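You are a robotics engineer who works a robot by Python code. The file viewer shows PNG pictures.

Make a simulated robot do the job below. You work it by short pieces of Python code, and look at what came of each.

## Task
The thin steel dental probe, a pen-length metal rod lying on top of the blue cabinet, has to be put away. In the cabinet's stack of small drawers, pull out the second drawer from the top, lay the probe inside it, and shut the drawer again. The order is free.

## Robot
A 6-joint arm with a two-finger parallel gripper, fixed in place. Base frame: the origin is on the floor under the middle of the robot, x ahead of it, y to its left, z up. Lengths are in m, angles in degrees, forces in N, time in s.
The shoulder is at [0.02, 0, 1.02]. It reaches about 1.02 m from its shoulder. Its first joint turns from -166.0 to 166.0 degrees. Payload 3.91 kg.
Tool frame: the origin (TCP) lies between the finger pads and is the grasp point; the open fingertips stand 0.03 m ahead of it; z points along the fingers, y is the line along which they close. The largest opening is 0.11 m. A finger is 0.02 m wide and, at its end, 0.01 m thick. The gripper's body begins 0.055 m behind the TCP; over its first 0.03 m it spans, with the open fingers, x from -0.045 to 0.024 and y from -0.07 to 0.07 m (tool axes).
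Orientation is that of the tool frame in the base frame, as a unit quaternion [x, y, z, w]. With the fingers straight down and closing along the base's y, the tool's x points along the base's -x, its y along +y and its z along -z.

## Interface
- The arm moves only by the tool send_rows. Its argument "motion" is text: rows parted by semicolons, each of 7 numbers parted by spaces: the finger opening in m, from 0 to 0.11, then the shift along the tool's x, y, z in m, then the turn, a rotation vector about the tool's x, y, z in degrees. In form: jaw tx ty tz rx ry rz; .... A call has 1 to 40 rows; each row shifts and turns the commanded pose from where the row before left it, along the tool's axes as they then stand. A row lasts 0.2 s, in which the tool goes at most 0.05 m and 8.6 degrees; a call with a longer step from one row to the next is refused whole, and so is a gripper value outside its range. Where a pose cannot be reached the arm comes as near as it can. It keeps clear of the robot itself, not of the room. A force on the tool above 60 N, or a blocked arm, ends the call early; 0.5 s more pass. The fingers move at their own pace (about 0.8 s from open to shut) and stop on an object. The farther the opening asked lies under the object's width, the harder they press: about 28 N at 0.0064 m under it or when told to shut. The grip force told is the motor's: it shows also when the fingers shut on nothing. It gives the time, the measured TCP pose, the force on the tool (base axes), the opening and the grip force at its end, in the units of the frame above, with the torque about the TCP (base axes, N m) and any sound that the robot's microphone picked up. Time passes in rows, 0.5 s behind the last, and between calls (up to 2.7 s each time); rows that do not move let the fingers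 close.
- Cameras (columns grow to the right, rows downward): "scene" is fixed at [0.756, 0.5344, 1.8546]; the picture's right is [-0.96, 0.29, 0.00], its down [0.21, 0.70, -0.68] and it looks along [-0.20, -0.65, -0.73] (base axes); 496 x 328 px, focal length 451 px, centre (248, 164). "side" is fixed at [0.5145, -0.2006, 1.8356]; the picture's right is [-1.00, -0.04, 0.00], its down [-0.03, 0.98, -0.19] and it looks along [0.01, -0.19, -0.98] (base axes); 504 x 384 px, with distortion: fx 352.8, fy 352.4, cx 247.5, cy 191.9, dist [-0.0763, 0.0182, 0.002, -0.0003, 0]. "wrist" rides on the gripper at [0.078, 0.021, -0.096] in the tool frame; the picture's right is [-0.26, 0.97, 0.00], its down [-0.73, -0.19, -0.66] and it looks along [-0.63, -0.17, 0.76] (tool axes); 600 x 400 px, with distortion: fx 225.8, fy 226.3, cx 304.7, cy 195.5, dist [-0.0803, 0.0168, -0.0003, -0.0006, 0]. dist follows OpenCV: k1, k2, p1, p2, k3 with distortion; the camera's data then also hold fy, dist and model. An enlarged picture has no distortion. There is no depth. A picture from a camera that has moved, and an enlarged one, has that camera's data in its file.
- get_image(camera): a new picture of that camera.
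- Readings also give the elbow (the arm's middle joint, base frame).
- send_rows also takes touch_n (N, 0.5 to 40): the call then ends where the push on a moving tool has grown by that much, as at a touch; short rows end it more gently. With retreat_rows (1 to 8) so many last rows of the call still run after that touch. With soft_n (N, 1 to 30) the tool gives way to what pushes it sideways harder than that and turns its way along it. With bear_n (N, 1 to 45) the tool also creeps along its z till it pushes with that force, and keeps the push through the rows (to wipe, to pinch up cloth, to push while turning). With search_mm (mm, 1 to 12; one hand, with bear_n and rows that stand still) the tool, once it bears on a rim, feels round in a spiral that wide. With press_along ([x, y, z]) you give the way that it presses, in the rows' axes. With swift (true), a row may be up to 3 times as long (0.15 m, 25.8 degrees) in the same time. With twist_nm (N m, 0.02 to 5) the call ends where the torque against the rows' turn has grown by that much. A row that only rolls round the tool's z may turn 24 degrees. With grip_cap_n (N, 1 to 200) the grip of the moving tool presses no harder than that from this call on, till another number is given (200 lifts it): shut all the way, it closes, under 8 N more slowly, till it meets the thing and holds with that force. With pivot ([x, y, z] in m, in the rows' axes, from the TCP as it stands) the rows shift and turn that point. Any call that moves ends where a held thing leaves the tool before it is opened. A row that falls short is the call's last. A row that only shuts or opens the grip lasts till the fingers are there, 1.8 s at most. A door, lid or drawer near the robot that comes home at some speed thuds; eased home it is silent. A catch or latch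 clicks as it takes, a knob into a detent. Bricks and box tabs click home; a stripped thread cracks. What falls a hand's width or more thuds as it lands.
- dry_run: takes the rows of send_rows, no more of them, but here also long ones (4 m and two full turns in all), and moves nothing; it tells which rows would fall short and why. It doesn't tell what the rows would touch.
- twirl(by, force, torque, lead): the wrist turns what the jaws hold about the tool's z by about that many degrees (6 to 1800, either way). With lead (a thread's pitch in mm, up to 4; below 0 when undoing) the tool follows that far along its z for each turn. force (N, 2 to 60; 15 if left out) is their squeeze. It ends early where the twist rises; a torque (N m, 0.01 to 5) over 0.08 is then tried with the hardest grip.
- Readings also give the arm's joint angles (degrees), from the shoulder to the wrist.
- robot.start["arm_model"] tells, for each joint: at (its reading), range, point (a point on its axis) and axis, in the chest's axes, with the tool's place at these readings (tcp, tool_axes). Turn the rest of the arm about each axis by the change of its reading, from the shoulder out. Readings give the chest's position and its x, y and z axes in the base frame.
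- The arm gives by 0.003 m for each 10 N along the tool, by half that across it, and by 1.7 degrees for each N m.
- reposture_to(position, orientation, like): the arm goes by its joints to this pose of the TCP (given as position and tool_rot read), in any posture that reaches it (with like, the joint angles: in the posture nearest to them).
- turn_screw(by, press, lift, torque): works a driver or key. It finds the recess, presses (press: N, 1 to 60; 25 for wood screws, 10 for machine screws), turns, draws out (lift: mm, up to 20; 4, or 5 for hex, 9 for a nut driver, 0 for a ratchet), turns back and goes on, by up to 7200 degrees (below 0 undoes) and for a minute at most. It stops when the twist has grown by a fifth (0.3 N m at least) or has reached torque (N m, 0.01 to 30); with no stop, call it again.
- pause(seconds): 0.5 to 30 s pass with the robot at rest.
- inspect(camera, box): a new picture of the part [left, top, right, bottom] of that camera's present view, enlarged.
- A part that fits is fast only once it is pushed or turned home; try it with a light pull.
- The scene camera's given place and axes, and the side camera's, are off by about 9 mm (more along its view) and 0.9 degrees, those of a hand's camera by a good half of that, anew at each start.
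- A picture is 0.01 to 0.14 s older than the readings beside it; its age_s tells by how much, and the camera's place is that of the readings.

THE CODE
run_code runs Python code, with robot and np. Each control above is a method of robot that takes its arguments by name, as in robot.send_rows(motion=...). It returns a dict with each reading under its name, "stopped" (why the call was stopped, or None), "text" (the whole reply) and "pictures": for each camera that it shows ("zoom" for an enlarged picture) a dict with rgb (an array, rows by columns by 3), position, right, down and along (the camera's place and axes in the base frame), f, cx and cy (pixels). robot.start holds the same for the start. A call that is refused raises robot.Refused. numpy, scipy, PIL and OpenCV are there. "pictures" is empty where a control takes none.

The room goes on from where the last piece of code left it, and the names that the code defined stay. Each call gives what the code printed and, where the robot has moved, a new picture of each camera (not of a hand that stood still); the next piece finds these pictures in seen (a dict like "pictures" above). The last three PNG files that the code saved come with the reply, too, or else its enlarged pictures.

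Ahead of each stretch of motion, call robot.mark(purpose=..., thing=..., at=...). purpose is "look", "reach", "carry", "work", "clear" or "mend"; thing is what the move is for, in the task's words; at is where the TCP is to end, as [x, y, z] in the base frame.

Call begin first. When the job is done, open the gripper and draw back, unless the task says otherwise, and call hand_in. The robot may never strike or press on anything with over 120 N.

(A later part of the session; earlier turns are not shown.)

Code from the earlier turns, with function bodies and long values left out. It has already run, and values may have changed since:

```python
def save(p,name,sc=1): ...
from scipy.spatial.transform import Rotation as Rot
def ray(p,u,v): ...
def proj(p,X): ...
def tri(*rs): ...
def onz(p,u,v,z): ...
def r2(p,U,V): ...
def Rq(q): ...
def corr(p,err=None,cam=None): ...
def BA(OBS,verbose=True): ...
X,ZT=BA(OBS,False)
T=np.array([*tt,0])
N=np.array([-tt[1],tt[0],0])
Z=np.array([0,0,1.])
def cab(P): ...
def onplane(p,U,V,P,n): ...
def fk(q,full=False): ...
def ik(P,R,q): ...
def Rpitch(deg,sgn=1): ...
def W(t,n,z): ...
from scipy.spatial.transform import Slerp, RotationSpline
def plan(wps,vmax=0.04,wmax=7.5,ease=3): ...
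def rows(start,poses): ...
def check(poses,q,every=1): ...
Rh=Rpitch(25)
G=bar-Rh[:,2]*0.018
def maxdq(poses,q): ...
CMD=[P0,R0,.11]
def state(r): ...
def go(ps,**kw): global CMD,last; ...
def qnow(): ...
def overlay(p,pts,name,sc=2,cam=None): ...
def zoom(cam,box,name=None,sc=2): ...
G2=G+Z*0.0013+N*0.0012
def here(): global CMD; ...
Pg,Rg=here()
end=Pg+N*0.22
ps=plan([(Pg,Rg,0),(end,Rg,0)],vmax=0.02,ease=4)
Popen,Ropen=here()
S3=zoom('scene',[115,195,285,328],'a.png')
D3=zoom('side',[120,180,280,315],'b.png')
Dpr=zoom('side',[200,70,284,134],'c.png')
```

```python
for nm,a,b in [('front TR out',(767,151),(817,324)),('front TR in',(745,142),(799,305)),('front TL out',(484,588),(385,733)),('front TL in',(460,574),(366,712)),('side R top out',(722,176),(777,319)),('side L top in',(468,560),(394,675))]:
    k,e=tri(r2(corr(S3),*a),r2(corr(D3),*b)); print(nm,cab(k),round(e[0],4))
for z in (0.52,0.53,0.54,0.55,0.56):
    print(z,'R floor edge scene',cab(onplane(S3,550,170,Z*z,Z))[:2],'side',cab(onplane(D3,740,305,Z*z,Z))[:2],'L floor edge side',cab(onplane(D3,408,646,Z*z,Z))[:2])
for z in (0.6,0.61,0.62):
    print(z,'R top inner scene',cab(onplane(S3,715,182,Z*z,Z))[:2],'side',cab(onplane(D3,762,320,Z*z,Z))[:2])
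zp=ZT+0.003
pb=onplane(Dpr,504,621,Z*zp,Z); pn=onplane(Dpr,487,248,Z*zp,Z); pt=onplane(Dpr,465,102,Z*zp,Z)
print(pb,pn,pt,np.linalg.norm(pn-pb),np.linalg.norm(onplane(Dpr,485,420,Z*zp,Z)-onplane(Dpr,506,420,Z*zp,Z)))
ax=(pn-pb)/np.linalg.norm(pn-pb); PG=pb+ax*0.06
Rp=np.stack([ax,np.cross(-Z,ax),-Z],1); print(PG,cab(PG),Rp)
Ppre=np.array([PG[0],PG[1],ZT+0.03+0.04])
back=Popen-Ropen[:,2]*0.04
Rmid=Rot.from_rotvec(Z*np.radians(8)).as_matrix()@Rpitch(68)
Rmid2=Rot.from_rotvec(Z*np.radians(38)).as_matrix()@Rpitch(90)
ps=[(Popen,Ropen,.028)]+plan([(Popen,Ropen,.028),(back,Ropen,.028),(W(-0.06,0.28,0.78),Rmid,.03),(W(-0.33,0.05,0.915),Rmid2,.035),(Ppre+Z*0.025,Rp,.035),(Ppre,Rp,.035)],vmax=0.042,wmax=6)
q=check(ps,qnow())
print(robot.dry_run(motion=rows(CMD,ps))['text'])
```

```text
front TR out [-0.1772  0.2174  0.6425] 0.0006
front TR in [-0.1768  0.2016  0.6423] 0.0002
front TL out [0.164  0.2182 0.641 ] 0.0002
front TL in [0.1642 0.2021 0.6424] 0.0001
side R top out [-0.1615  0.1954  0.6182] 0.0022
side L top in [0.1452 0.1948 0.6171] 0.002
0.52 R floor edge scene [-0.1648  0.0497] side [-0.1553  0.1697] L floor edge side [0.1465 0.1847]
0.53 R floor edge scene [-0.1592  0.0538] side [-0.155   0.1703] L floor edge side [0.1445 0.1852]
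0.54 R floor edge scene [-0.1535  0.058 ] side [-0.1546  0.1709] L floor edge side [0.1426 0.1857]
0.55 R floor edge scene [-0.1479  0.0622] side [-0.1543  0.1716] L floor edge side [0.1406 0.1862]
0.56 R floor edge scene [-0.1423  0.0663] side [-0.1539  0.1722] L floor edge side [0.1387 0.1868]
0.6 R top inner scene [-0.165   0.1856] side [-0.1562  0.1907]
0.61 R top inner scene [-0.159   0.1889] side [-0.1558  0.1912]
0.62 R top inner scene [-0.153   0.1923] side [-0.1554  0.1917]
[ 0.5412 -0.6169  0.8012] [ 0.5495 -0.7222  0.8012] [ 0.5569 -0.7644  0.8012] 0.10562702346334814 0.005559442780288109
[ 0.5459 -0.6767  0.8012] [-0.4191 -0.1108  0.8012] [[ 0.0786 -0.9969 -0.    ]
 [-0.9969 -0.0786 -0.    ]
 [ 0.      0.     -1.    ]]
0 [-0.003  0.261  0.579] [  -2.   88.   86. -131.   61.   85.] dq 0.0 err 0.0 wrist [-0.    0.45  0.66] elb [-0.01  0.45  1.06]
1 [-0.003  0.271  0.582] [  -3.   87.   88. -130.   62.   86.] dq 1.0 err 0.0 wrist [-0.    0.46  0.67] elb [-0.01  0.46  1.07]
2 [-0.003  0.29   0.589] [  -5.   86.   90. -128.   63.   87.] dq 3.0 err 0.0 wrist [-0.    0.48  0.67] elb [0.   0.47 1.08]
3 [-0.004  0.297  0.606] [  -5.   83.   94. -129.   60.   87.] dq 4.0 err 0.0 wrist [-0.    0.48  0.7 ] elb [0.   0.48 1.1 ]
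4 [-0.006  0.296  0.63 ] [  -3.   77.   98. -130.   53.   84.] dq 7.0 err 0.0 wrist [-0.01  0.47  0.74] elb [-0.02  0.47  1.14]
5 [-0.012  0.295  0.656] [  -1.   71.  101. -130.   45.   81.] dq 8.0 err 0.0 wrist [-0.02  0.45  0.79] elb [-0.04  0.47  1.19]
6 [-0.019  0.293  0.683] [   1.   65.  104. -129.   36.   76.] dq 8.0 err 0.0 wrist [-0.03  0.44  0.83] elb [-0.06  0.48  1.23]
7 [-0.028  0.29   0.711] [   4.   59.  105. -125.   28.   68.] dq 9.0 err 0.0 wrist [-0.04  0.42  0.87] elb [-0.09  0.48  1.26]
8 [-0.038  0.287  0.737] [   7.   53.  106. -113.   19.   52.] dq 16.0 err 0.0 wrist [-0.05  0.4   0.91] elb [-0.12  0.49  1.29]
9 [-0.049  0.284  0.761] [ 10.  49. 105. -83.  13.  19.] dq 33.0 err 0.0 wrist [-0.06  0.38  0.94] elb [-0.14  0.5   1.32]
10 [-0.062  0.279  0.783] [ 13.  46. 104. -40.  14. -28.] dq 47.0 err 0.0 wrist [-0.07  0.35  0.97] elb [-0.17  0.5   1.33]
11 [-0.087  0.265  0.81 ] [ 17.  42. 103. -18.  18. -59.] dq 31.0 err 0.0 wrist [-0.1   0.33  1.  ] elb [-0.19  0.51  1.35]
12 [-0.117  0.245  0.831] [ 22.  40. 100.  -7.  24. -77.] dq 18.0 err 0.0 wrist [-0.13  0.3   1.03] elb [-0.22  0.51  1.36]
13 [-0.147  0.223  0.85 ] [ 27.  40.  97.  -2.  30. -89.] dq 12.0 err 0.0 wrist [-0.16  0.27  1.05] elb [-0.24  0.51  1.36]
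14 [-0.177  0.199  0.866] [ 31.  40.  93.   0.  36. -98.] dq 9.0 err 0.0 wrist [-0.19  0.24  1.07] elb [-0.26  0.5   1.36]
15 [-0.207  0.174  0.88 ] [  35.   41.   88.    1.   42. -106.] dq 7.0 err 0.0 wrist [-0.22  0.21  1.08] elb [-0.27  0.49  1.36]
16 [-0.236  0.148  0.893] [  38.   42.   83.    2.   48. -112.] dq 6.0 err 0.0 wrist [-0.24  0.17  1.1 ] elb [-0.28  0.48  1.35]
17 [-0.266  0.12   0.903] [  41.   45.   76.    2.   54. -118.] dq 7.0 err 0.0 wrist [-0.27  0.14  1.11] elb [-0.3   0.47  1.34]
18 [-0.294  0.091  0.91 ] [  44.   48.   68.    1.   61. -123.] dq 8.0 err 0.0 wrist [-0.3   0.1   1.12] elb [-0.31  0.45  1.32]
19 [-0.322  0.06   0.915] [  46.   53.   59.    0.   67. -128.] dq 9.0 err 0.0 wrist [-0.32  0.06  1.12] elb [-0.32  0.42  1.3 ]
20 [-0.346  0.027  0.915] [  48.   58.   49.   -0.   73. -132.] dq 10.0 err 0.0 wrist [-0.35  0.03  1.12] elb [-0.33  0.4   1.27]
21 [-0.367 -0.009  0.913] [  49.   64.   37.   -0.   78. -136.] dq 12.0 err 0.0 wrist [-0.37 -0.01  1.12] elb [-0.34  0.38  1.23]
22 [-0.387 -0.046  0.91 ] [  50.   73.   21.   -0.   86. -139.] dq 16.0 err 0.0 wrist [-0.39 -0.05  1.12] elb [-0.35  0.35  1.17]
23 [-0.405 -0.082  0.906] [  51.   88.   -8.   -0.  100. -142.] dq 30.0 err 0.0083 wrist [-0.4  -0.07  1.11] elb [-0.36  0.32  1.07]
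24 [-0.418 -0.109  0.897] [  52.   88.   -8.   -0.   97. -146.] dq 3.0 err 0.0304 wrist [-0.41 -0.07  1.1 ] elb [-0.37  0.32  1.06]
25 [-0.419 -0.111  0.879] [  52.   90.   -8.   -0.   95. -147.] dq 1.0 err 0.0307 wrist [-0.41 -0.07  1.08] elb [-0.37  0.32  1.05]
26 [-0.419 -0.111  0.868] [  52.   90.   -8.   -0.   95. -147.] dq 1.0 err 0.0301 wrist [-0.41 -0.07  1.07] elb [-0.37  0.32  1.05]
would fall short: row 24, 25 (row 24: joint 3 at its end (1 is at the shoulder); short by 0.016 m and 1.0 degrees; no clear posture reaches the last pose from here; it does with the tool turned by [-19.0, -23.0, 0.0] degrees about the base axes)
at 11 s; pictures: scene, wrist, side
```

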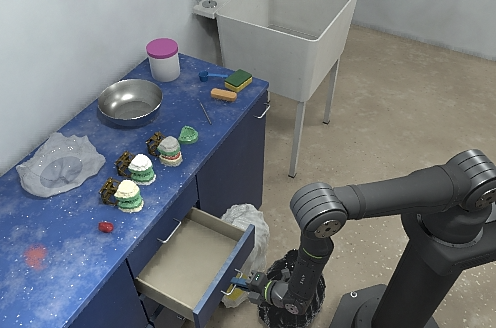

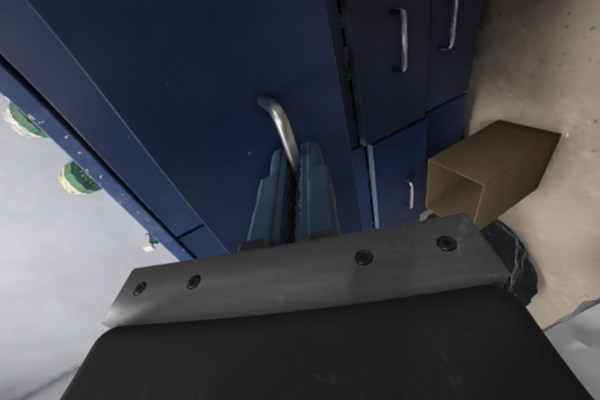

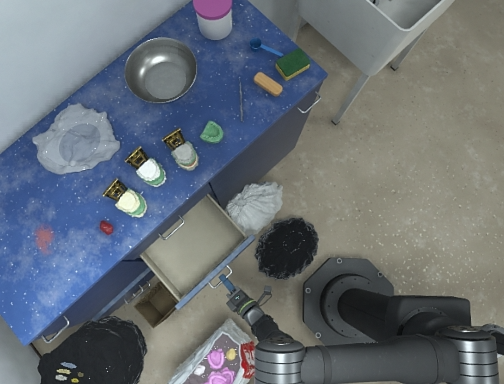

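```python
ZF=0.538
def Rlean(ax,deg):
    a=np.radians(deg); z=ax*np.sin(a)-Z*np.cos(a); x=ax*np.cos(a)+Z*np.sin(a); return np.stack([x,np.cross(z,x),z],1)
LEAN=17
Rp=Rlean(ax,LEAN); PG=pb+ax*0.055; CT=np.array([-0.005,0,0.029])
Gp=PG-Rp@CT; print(Gp,(Gp+Rp@[-0.01,0,0.03])[2]-ZT)
Ppre=Gp-Rp[:,2]*0.03
sl=Slerp([0,1],Rot.from_matrix([Ropen,Rp]))
ps=[(Popen,Ropen,.028)]+plan([(Popen,Ropen,.028),(back,Ropen,.028),(W(-0.06,0.28,0.78),sl(0.58).as_matrix(),.028),(W(-0.31,0.06,0.915),sl(0.95).as_matrix(),.032),(Gp-Rp[:,2]*0.065,Rp,.032),(Ppre,Rp,.032)],vmax=0.042,wmax=6)
q=check(ps,qnow()); print(ik(Gp,Rp,q))
print(robot.dry_run(motion=rows(CMD,ps+[(Gp,Rp,.032)]))['text'])
```

```text
[ 0.5452 -0.6681  0.8304] 0.0005818367204233343
0 [-0.003  0.261  0.579] [  -2.   88.   86. -131.   61.   85.] dq 0.0 err 0.0 wrist [-0.    0.45  0.66] elb [-0.01  0.45  1.06]
1 [-0.003  0.27   0.582] [  -3.   87.   88. -130.   62.   86.] dq 1.0 err 0.0 wrist [-0.    0.46  0.67] elb [-0.01  0.46  1.07]
2 [-0.003  0.289  0.589] [  -5.   86.   90. -129.   63.   87.] dq 3.0 err 0.0 wrist [-0.    0.48  0.67] elb [0.   0.47 1.08]
3 [-0.003  0.297  0.605] [  -5.   83.   94. -129.   61.   86.] dq 3.0 err 0.0 wrist [-0.    0.48  0.7 ] elb [0.   0.48 1.1 ]
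4 [-0.006  0.296  0.628] [  -4.   78.   97. -130.   56.   81.] dq 5.0 err 0.0 wrist [-0.01  0.47  0.73] elb [-0.01  0.47  1.13]
5 [-0.011  0.295  0.653] [  -2.   73.  101. -131.   51.   75.] dq 6.0 err 0.0 wrist [-0.02  0.46  0.77] elb [-0.03  0.47  1.17]
6 [-0.018  0.293  0.679] [  -0.   67.  104. -131.   45.   68.] dq 7.0 err 0.0 wrist [-0.02  0.45  0.81] elb [-0.05  0.48  1.21]
7 [-0.026  0.291  0.706] [   2.   62.  106. -129.   38.   60.] dq 8.0 err 0.0 wrist [-0.03  0.44  0.85] elb [-0.07  0.48  1.24]
8 [-0.036  0.288  0.732] [   4.   57.  107. -124.   31.   49.] dq 11.0 err 0.0 wrist [-0.04  0.43  0.88] elb [-0.1   0.49  1.28]
9 [-0.047  0.284  0.756] [   6.   52.  108. -115.   25.   34.] dq 15.0 err 0.0 wrist [-0.05  0.41  0.92] elb [-0.12  0.5   1.3 ]
10 [-0.058  0.281  0.777] [   8.   48.  108. -100.   21.   12.] dq 21.0 err 0.0 wrist [-0.06  0.4   0.95] elb [-0.14  0.51  1.32]
11 [-0.081  0.268  0.805] [ 12.  43. 107. -79.  18. -15.] dq 28.0 err 0.0 wrist [-0.08  0.37  0.98] elb [-0.17  0.52  1.34]
12 [-0.109  0.249  0.828] [ 16.  41. 106. -60.  18. -42.] dq 26.0 err 0.0 wrist [-0.1   0.35  1.01] elb [-0.2   0.52  1.36]
13 [-0.137  0.227  0.848] [ 21.  39. 103. -44.  20. -64.] dq 22.0 err 0.0 wrist [-0.13  0.32  1.03] elb [-0.22  0.52  1.36]
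14 [-0.165  0.204  0.865] [ 25.  38. 100. -32.  23. -81.] dq 17.0 err 0.0 wrist [-0.15  0.29  1.05] elb [-0.24  0.52  1.37]
15 [-0.193  0.179  0.879] [ 29.  38.  96. -25.  27. -94.] dq 13.0 err 0.0 wrist [-0.18  0.26  1.07] elb [-0.25  0.51  1.37]
16 [-0.222  0.153  0.892] [  33.   39.   91.  -20.   32. -104.] dq 10.0 err 0.0 wrist [-0.2   0.23  1.08] elb [-0.26  0.51  1.36]
17 [-0.25   0.126  0.903] [  36.   41.   86.  -17.   36. -112.] dq 8.0 err 0.0 wrist [-0.23  0.19  1.09] elb [-0.28  0.49  1.36]
18 [-0.277  0.097  0.911] [  39.   43.   80.  -15.   41. -119.] dq 7.0 err 0.0 wrist [-0.25  0.16  1.1 ] elb [-0.29  0.48  1.35]
19 [-0.304  0.067  0.915] [  41.   46.   73.  -14.   47. -125.] dq 7.0 err 0.0 wrist [-0.27  0.12  1.11] elb [-0.3   0.46  1.33]
20 [-0.328  0.035  0.914] [  43.   51.   65.  -13.   51. -129.] dq 8.0 err 0.0 wrist [-0.29  0.09  1.11] elb [-0.31  0.43  1.31]
21 [-0.349  0.     0.912] [  45.   55.   56.  -12.   55. -132.] dq 9.0 err 0.0 wrist [-0.31  0.05  1.11] elb [-0.32  0.41  1.28]
22 [-0.369 -0.035  0.908] [  47.   61.   46.  -12.   59. -135.] dq 10.0 err 0.0 wrist [-0.33  0.01  1.1 ] elb [-0.32  0.39  1.25]
23 [-0.389 -0.07   0.901] [  48.   68.   34.  -11.   65. -138.] dq 12.0 err 0.0 wrist [-0.35 -0.02  1.1 ] elb [-0.33  0.36  1.21]
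24 [-0.403 -0.092  0.889] [  49.   74.   24.  -11.   69. -141.] dq 10.0 err 0.0 wrist [-0.36 -0.05  1.08] elb [-0.34  0.35  1.17]
25 [-0.407 -0.096  0.869] [  49.   76.   22.  -11.   69. -141.] dq 2.0 err 0.0 wrist [-0.37 -0.05  1.07] elb [-0.34  0.34  1.15]
26 [-0.408 -0.098  0.859] [  49.   77.   22.  -11.   68. -141.] dq 1.0 err 0.0 wrist [-0.37 -0.05  1.06] elb [-0.34  0.34  1.14]
(array([  49.4261,   80.6529,   17.9909,  -10.718 ,   67.8364, -141.0554]), np.float64(6.639947694324269e-10))
every row is in reach
at 11 s; pictures: scene, wrist, side
```

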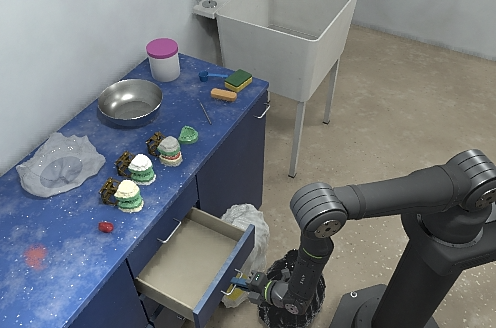

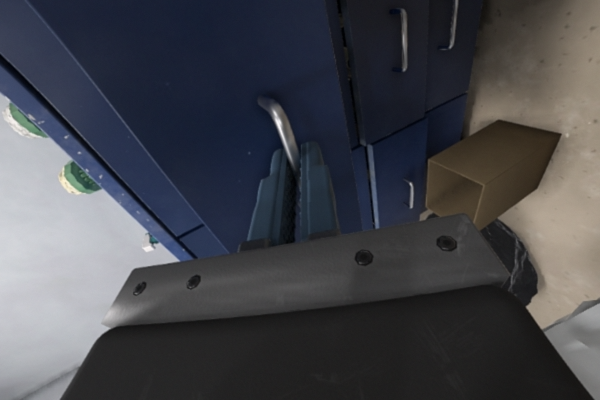

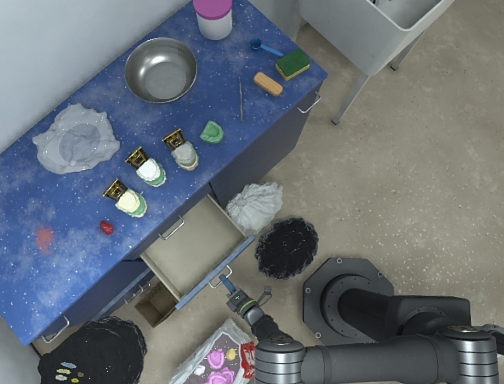

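```python
robot.mark(purpose='clear',thing='handle of the second drawer from the top',at=back.tolist())
r=go([(Popen,Ropen,.028)]+plan([(Popen,Ropen,.028),(back,Ropen,.028)],vmax=0.025,ease=1))
if not r['stopped']:
    P,R=here()
    robot.mark(purpose='reach',thing='dental probe',at=Gp.tolist())
    ps=plan([(P,R,.028),(W(-0.06,0.28,0.78),sl(0.58).as_matrix(),.028),(W(-0.31,0.06,0.915),sl(0.95).as_matrix(),.028),(Gp-Rp[:,2]*0.065,Rp,.028),(Ppre,Rp,.028)],vmax=0.042,wmax=6)
    r=go(ps)
```

```text
time: 12.6
position: [0.5527, -0.0927, 0.5949]
tool_rot: [-0.32, 0.781, -0.497, 0.201]
contact_force: [-0.2, 0.4, -0.8]
wrist_torque: [0.03, 0.01, 0.01]
width: 0.028
gripper_force: 0.1
joint angles: [-5.6, 85.5, 0.0, 91.8, -127.8, 63.2, 87.5]
elbow: [0.4335, 0.0411, 1.0797]
joints allow a turn about the tool's z of: [80.0, -260.0]
chest position: [-0.0001, -0.0005, 1.0185]
chest axes: [[1.0, -0.0001, 0.0], [0.0001, 1.0, 0.0001], [0.0, -0.0001, 1.0]]
cab [-0.0031  0.2992  0.5949] F(t,n,z) [ 0.1  0.4 -0.8] pos err [-0.0014  0.0015 -0.0004] rot err [ 0.13  0.6  -0.02]
time: 17.9
position: [0.5446, -0.6598, 0.8578]
tool_rot: [0.728, -0.67, 0.112, 0.098]
contact_force: [0.2, -0.8, -0.3]
wrist_torque: [-0.04, -0.02, 0.02]
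width: 0.028
gripper_force: 0.1
joint angles: [49.1, 76.8, 0.0, 22.0, -10.4, 67.3, -141.0]
elbow: [0.2857, -0.3043, 1.1432]
joints allow a turn about the tool's z of: [310.0, -30.0]
chest position: [-0.0002, -0.0004, 1.0185]
chest axes: [[1.0, 0.0, 0.0], [0.0, 1.0, 0.0], [0.0, 0.0, 1.0]]
cab [-0.4081 -0.0979  0.8578] F(t,n,z) [-0.4 -0.7 -0.3] pos err [ 0.0001 -0.0005 -0.0013] rot err [-0.07 -0.43  0.31]
at 18 s; pictures: scene, wrist, side
```

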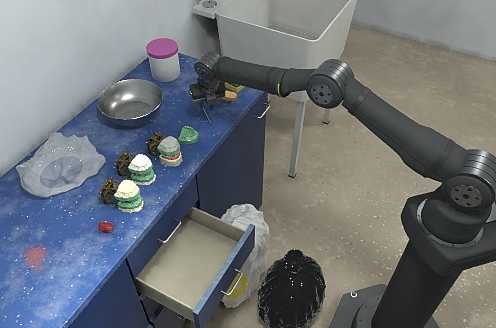

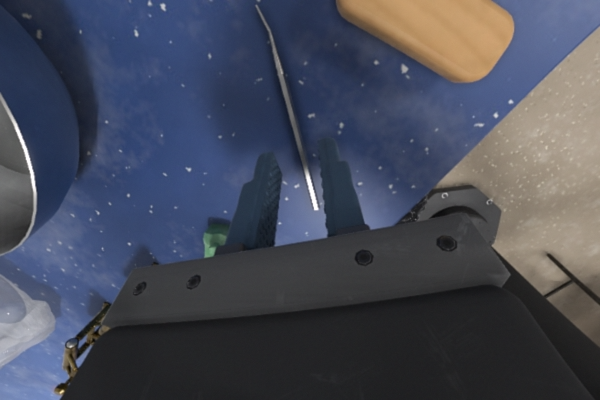

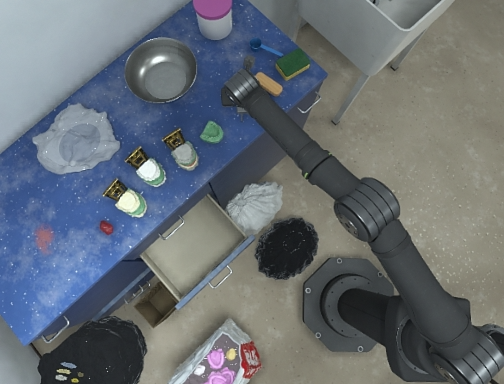

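```python
P2,R2=here(); w2=last['width']
tips=[P2+R2@[a*0.009,b*w2/2,0.03] for a in(1,-1) for b in (1,-1)]
W4=zoom('wrist',[170,0,510,226]); S4=zoom('scene',[168,80,251,135])
pts=[pb,pn,pt,PG]+[X[k] for k in('s2','s3','s4','s5','s6','s7')]+tips
print(overlay(W4,pts,'a.png'),overlay(S4,pts,'b.png'))
```

```text
[[ 520.  732.]
 [ 406.  289.]
 [ 319.   40.]
 [ 468.  528.]
 [ 820.  266.]
 [1080.  453.]
 [ 603.  464.]
 [ 504.  431.]
 [ 662.  654.]
 [ 764.  662.]
 [ 517.  518.]
 [ 377.  553.]
 [ 536.  595.]
 [ 406.  625.]] [[514. 528.]
 [407. 309.]
 [353. 229.]
 [457. 412.]
 [679. 290.]
 [889. 349.]
 [557. 381.]
 [481. 371.]
 [628. 476.]
 [714. 473.]
 [489. 310.]
 [398. 332.]
 [509. 360.]
 [417. 382.]]
at 18 s; pictures: a.png, b.png
```

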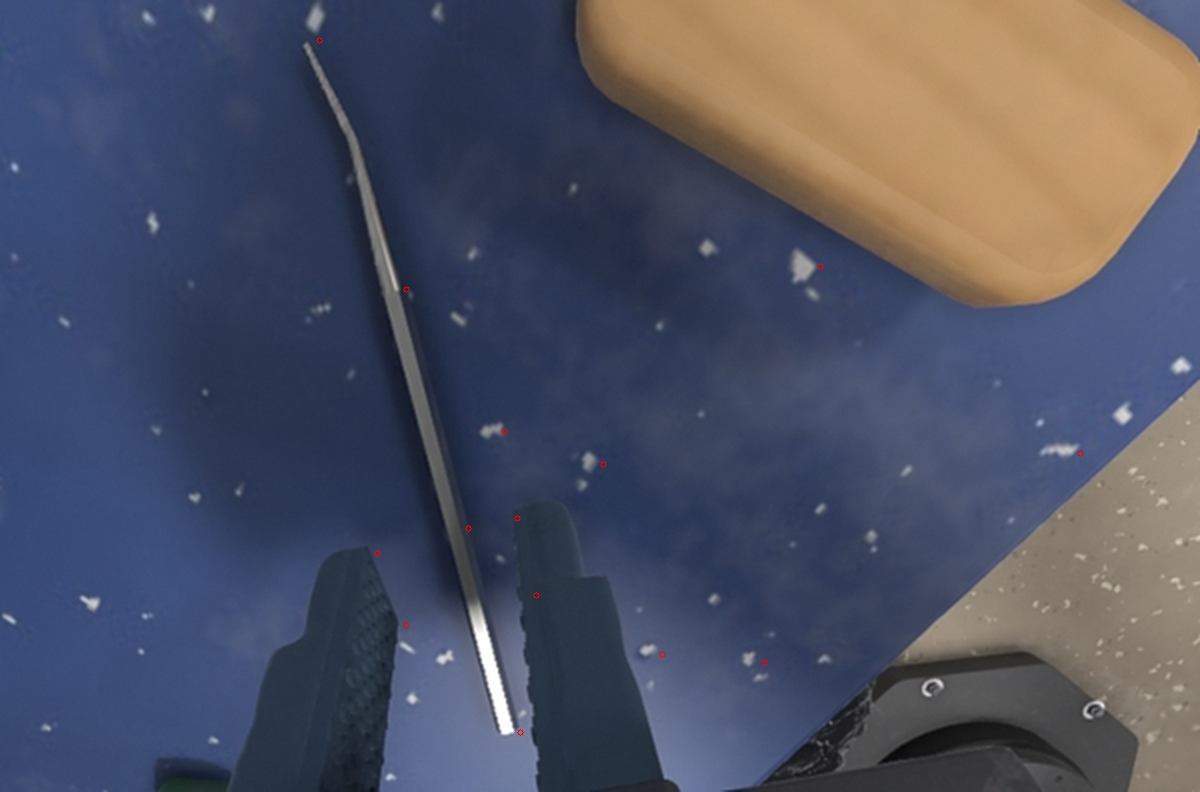

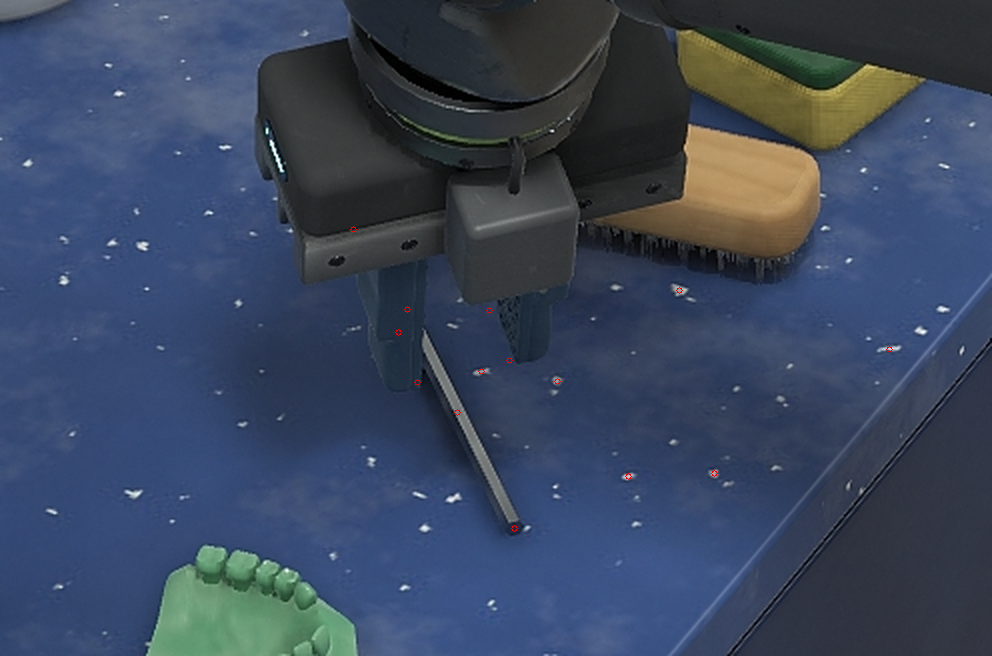

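```python
Gp2=Gp-Rp[:,1]*0.0015
robot.mark(purpose='reach',thing='dental probe',at=Gp2.tolist())
A=Gp2+Z*0.005
ps=plan([(P2,R2,.022),(A,Rp,.022)],vmax=0.005,ease=0)+[(A-Z*0.001*i,Rp,.022) for i in range(1,11)]
r=go(ps,touch_n=2.5)
P3,R3=here(); print('corner z',(P3+R3@[-0.01,0,0.03])[2],P3-Gp2)
S5=zoom('scene',[168,85,251,140],'a.png'); W5=zoom('wrist',[220,90,380,200],'b.png')
```

```text
time: 20.8
position: [0.5471, -0.6668, 0.8319]
tool_rot: [0.725, -0.673, 0.107, 0.099]
contact_force: [-0.1, 1.2, 0.6]
wrist_torque: [-0.02, 0.03, 0.02]
width: 0.0222
gripper_force: 0.0
joint angles: [49.3, 81.2, 0.0, 16.9, -10.6, 68.6, -140.8]
elbow: [0.2871, -0.3088, 1.1127]
joints allow a turn about the tool's z of: [310.0, -30.0]
chest position: [-0.0002, -0.0004, 1.0185]
chest axes: [[1.0, 0.0, 0.0], [0.0, 1.0, 0.0], [0.0, 0.0, 1.0]]
stopped in row 12: the force on the tool changed by as much as was asked; the commanded pose now lies on the row's line, as far along as the tool got
cab [-0.4113 -0.1046  0.8319] F(t,n,z) [0.8 0.9 0.6] pos err [0.0004 0.0012 0.0065] rot err [ 0.24 -0.01 -0.24]
corner z 0.800290644566335 [0.0004 0.0012 0.0015]
at 21 s; pictures: scene, wrist, side, a.png, b.png
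```

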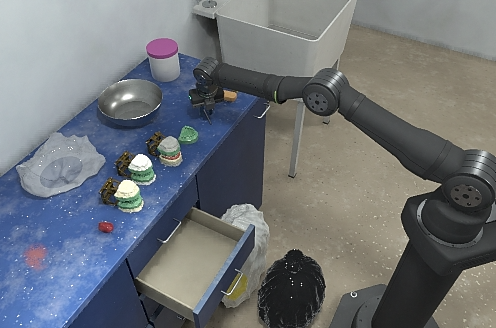

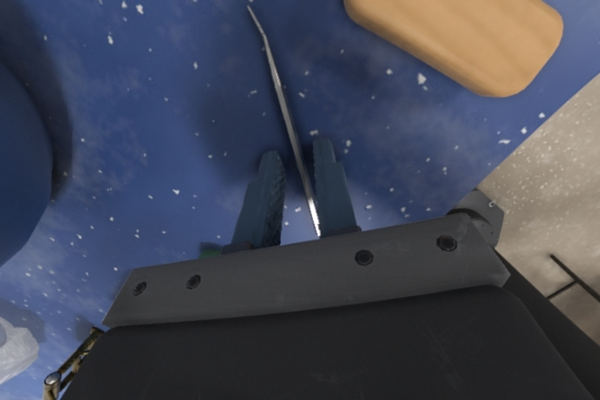

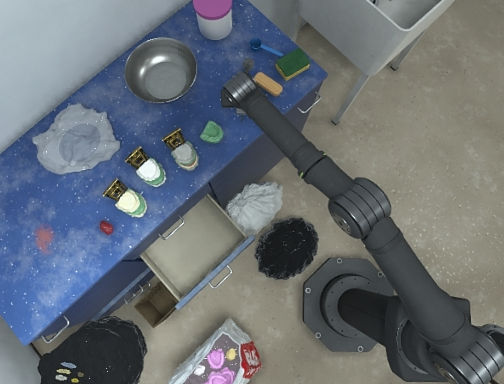

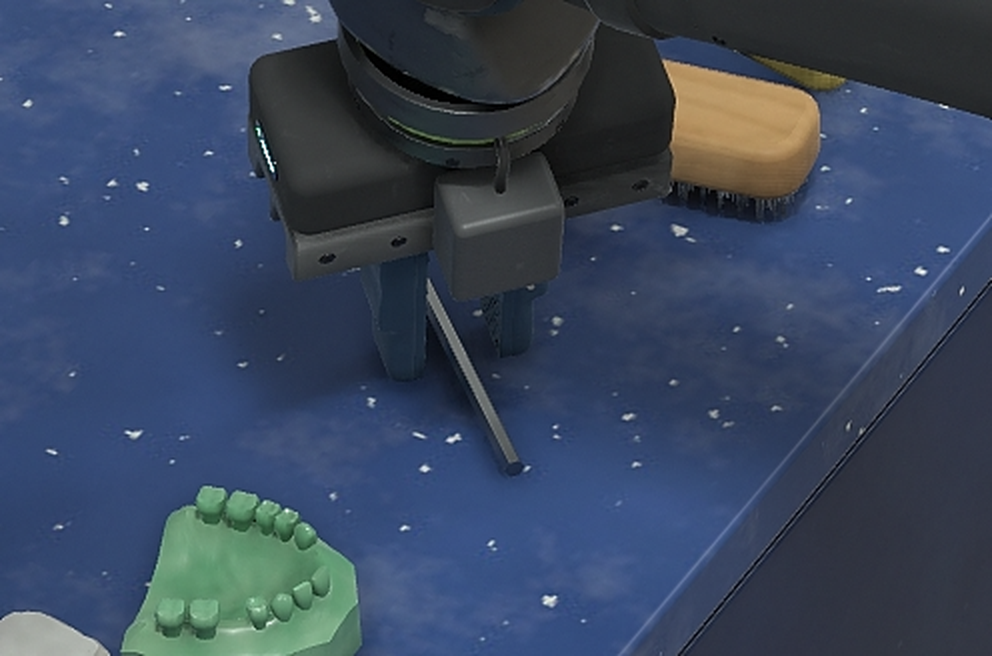

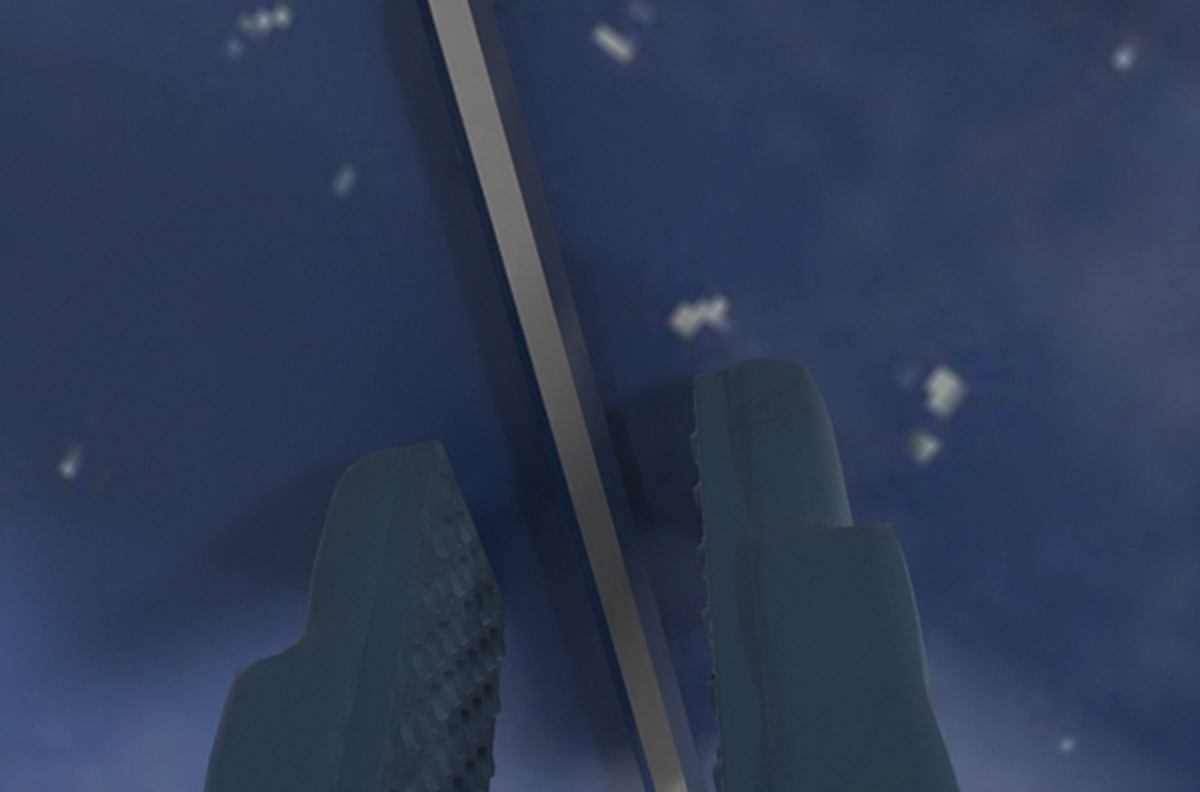

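```python
r=go([(P3,R3,0.0)])
P4,R4=here()
S5=zoom('scene',[168,85,251,140],'a.png'); W5=zoom('wrist',[170,0,510,226],'b.png')
```

```text
time: 21.6
position: [0.5471, -0.6668, 0.832]
tool_rot: [0.725, -0.673, 0.107, 0.099]
contact_force: [-1.0, 0.3, -0.2]
mean force: [-0.21, -0.07, 0.53]
wrist_torque: [-0.02, -0.01, 0.03]
width: 0.0042
gripper_force: 28.3
joint angles: [49.3, 81.2, 0.0, 16.9, -10.7, 68.6, -140.8]
elbow: [0.2871, -0.3088, 1.1127]
joints allow a turn about the tool's z of: [310.0, -30.0]
chest position: [-0.0002, -0.0004, 1.0185]
chest axes: [[1.0, 0.0, 0.0], [0.0, 1.0, 0.0], [0.0, 0.0, 1.0]]
cab [-0.4113 -0.1046  0.832 ] F(t,n,z) [-0.5  0.9 -0.2] pos err [0.     0.     0.0001] rot err [0. 0. 0.]
at 22 s; pictures: scene, wrist, side, a.png, b.png
```

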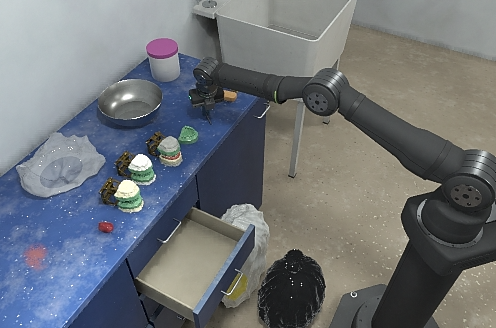

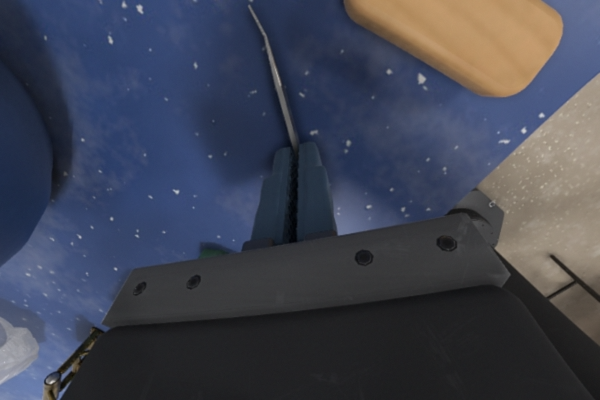

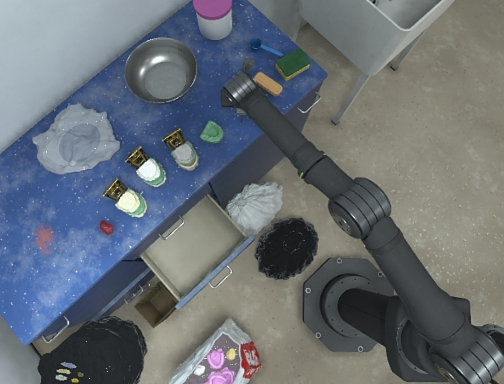

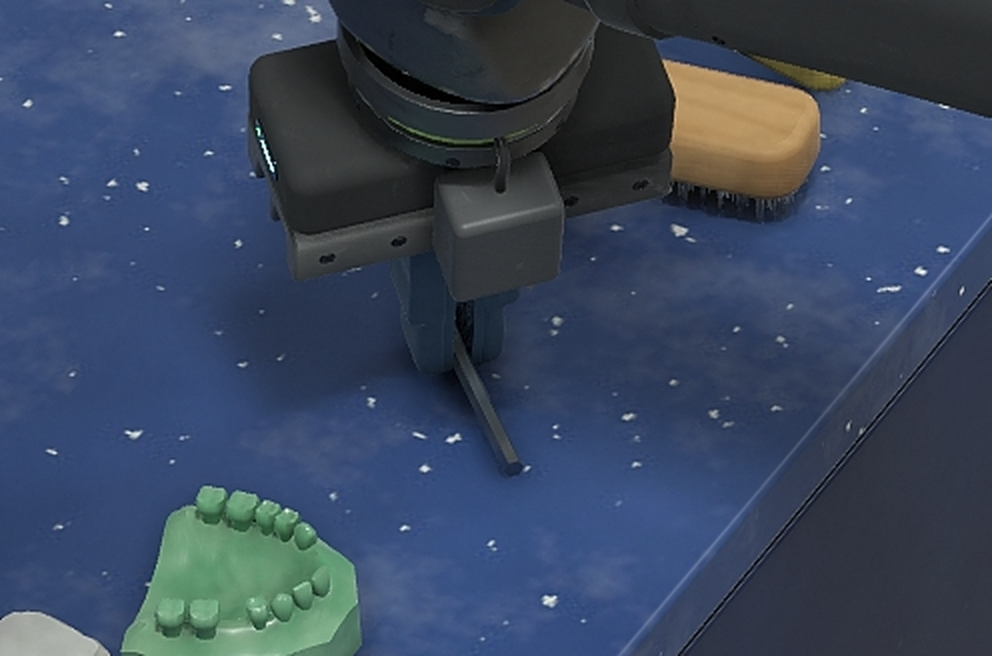

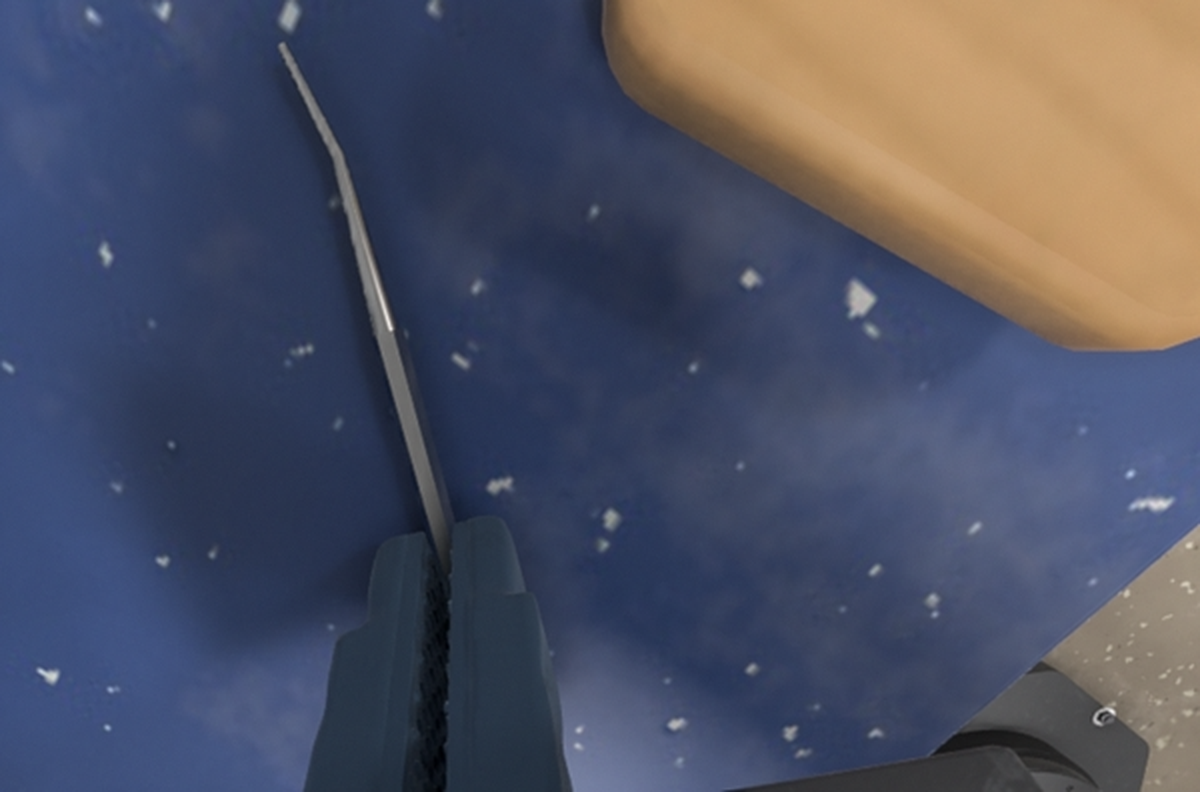

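```python
xh=R4[:,0].copy(); xh[2]=0
yaw=np.arctan2(np.cross(xh,-T)[2],xh@-T); print(np.degrees(yaw))
Rl=Rot.from_rotvec(Z*yaw).as_matrix()@R4
Pl=W(0.01,0.115,ZF+0.002+0.032)
c4=cab(P4)
Rm=Rot.from_rotvec(Z*yaw*0.55).as_matrix()@R4
ps=plan([(P4,R4,0),(W(c4[0]+0.006,c4[1]+0.012,0.885),R4,0),(W(-0.25,0.095,0.905),Rm,0),(W(0.0,0.115,0.78),Rl,0),(Pl+Z*0.03,Rl,0)],vmax=0.035,wmax=6)
q=check(ps,qnow(),2)
d=robot.dry_run(motion=rows(CMD,ps+[(Pl,Rl,0)]))['text']; print(d)
if 'every row is in reach' in d:
    robot.mark(purpose='carry',thing='dental probe',at=Pl.tolist())
    r=go(ps)
    P5,R5=here()
    S6=zoom('scene',[115,195,285,328],'a.png'); D6=zoom('side',[120,180,280,315],'b.png'); W6=zoom('wrist',[170,0,510,226],'c.png')
```

```text
-49.50647630236027
0 [-0.411 -0.104  0.84 ] [  49.   80.   18.  -11.   69. -141.] dq 1.0 err 0.0 wrist [-0.37 -0.06  1.04] elb [-0.35  0.33  1.12]
2 [-0.407 -0.095  0.881] [  49.   75.   22.  -11.   70. -141.] dq 3.0 err 0.0 wrist [-0.37 -0.05  1.08] elb [-0.34  0.34  1.16]
4 [-0.376 -0.041  0.896] [  46.   64.   41.  -14.   64. -127.] dq 10.0 err 0.0 wrist [-0.33 -0.    1.09] elb [-0.32  0.37  1.23]
6 [-0.339  0.015  0.901] [  43.   56.   56.  -16.   59. -115.] dq 7.0 err 0.0 wrist [-0.29  0.05  1.1 ] elb [-0.3   0.41  1.28]
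8 [-0.296  0.067  0.904] [  39.   51.   66.  -18.   58. -103.] dq 6.0 err 0.0 wrist [-0.24  0.1   1.1 ] elb [-0.28  0.44  1.31]
10 [-0.237  0.097  0.904] [ 33.  49.  69. -19.  61. -89.] dq 7.0 err 0.0 wrist [-0.18  0.12  1.1 ] elb [-0.25  0.45  1.32]
12 [-0.171  0.104  0.89 ] [ 27.  52.  66. -19.  64. -79.] dq 5.0 err 0.0 wrist [-0.11  0.12  1.09] elb [-0.22  0.44  1.3 ]
14 [-0.108  0.109  0.867] [ 22.  56.  61. -18.  67. -70.] dq 4.0 err 0.0 wrist [-0.05  0.12  1.06] elb [-0.18  0.43  1.28]
16 [-0.048  0.113  0.835] [ 17.  62.  55. -17.  70. -62.] dq 4.0 err 0.0 wrist [0.01 0.12 1.03] elb [-0.15  0.42  1.24]
18 [-0.002  0.115  0.787] [ 14.  70.  47. -15.  72. -54.] dq 4.0 err 0.0 wrist [0.06 0.12 0.98] elb [-0.12  0.41  1.19]
20 [0.006 0.115 0.72 ] [ 14.  77.  44. -15.  69. -52.] dq 3.0 err 0.0 wrist [0.07 0.12 0.92] elb [-0.11  0.4   1.14]
22 [0.009 0.115 0.653] [ 14.  84.  39. -16.  67. -51.] dq 4.0 err 0.0 wrist [0.07 0.12 0.85] elb [-0.1   0.39  1.09]
24 [0.01  0.115 0.61 ] [ 14.  89.  35. -16.  66. -51.] dq 2.0 err 0.0 wrist [0.07 0.12 0.81] elb [-0.1   0.38  1.06]
25 [0.01  0.115 0.602] [ 14.  90.  34. -16.  66. -51.] dq 1.0 err 0.0 wrist [0.07 0.12 0.8 ] elb [-0.1   0.38  1.05]
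every row is in reach
time: 27.2
position: [0.6899, -0.2153, 0.5997]
tool_rot: [-0.379, 0.913, -0.057, -0.136]
contact_force: [0.2, 0.3, 0.3]
wrist_torque: [0.0, 0.0, -0.02]
width: 0.0042
gripper_force: 27.8
joint angles: [13.6, 90.3, 0.0, 34.2, -16.0, 65.3, -50.9]
elbow: [0.4292, -0.0983, 1.0455]
joints allow a turn about the tool's z of: [220.0, -120.0]
chest position: [-0.0002, -0.0004, 1.0185]
chest axes: [[1.0, 0.0, 0.0], [0.0, 1.0, 0.0], [0.0, 0.0, 1.0]]
cab [0.008  0.1155 0.5997] F(t,n,z) [0.4 0.1 0.3] pos err [-0.0018 -0.0011 -0.0023] rot err [-0.16  0.12  0.34]
at 27 s; pictures: scene, wrist, side, a.png, b.png, c.png
```

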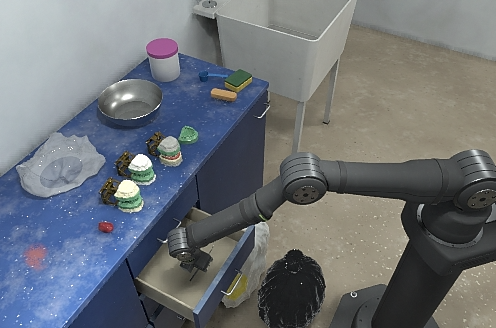

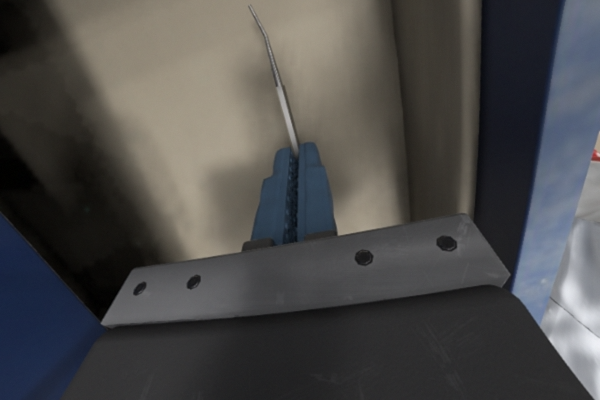

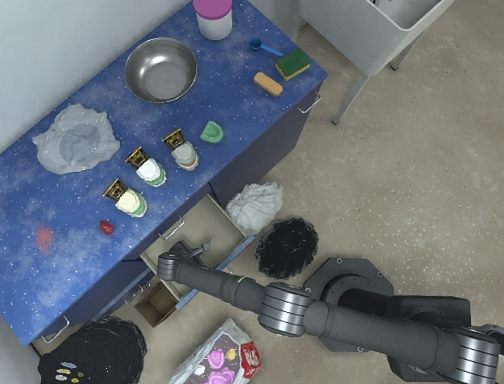

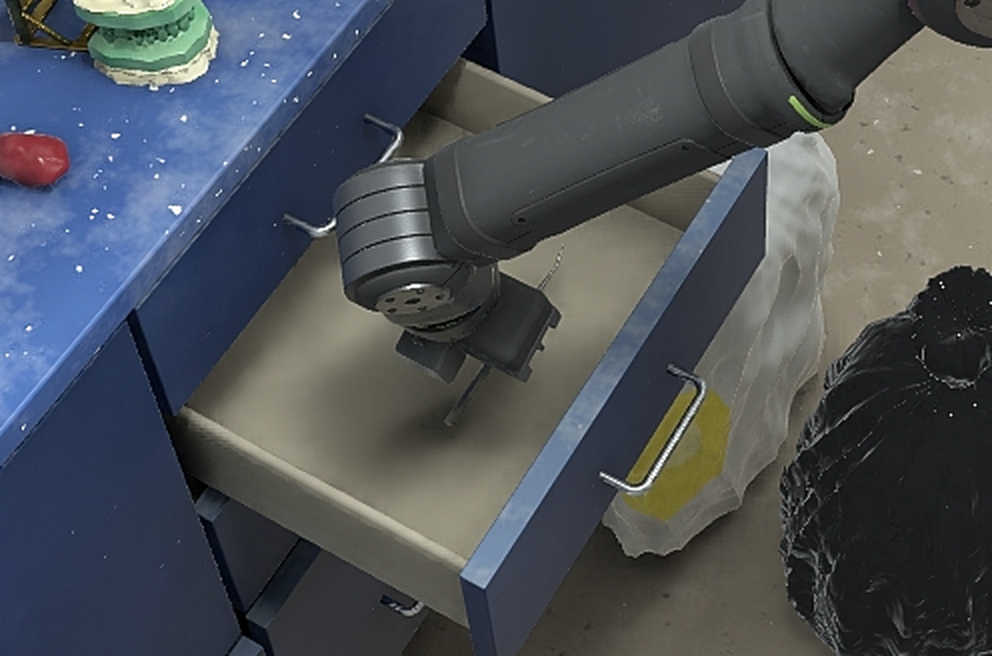

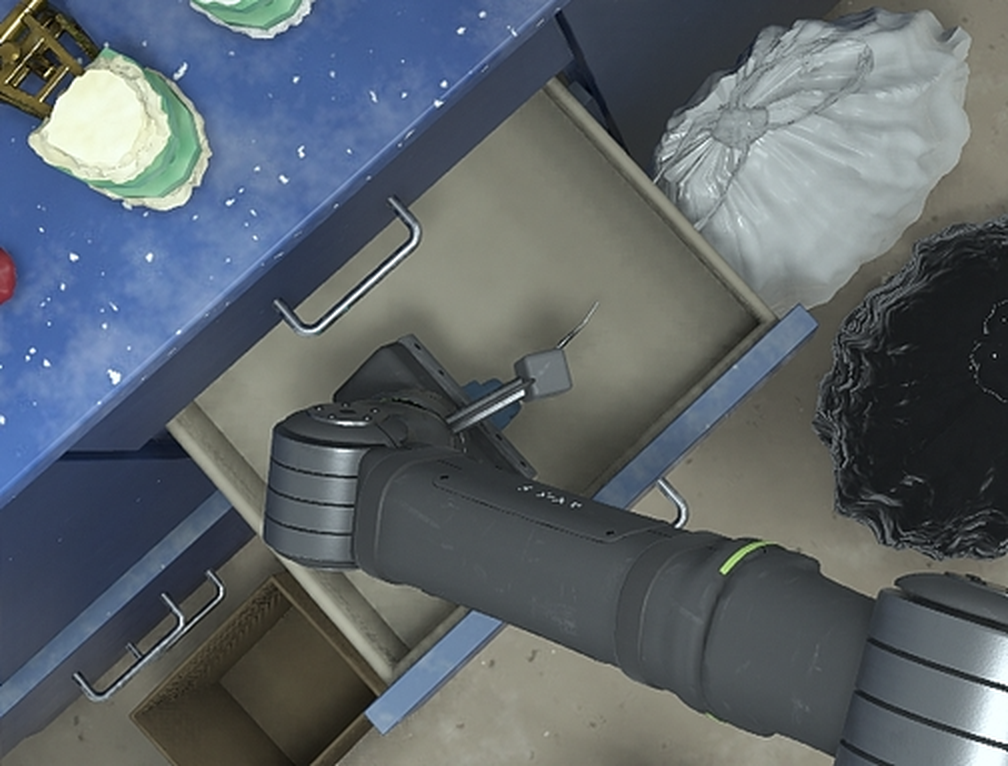

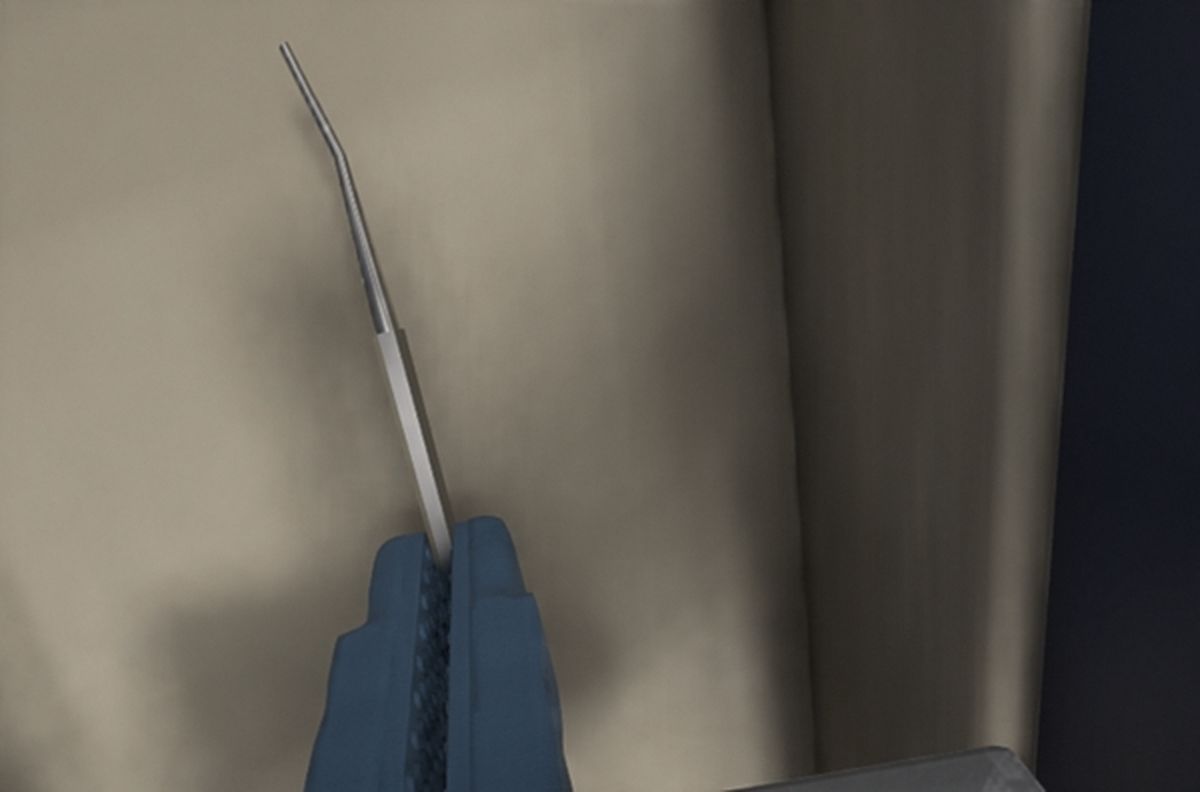

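```python
A=P5.copy(); A[2]=Pl[2]+0.007
ps=plan([(P5,R5,0),(A,Rl,0)],vmax=0.005,ease=0)+[(A-Z*0.0013*i,Rl,0) for i in range(1,17)]
r=go(ps,touch_n=2.5)
P6,R6=here(); print('corner z',(P6+R6@[-0.01,0,0.03])[2])
S6=zoom('scene',[145,225,245,305],'a.png'); W6=zoom('wrist',[170,0,510,226],'c.png')
```

```text
time: 30.4
position: [0.6904, -0.2155, 0.5701]
tool_rot: [-0.376, 0.915, -0.056, -0.137]
contact_force: [-0.4, 0.4, -0.3]
wrist_torque: [-0.03, -0.02, 0.01]
width: 0.0042
gripper_force: 28.1
joint angles: [13.6, 94.3, 0.0, 30.3, -15.9, 65.4, -50.4]
elbow: [0.4288, -0.0989, 1.02]
joints allow a turn about the tool's z of: [220.0, -120.0]
chest position: [-0.0002, -0.0004, 1.0185]
chest axes: [[1.0, 0.0, 0.0], [0.0, 1.0, 0.0], [0.0, 0.0, 1.0]]
stopped in row 14: the force on the tool changed by as much as was asked; the commanded pose now lies on the row's line, as far along as the tool got
cab [0.0082 0.115  0.5701] F(t,n,z) [-0.   0.6 -0.3] pos err [ 0.0005 -0.0002  0.0119] rot err [-0.14  0.22 -0.08]
corner z 0.5384868962305074
at 30 s; pictures: scene, wrist, side, a.png, c.png
```

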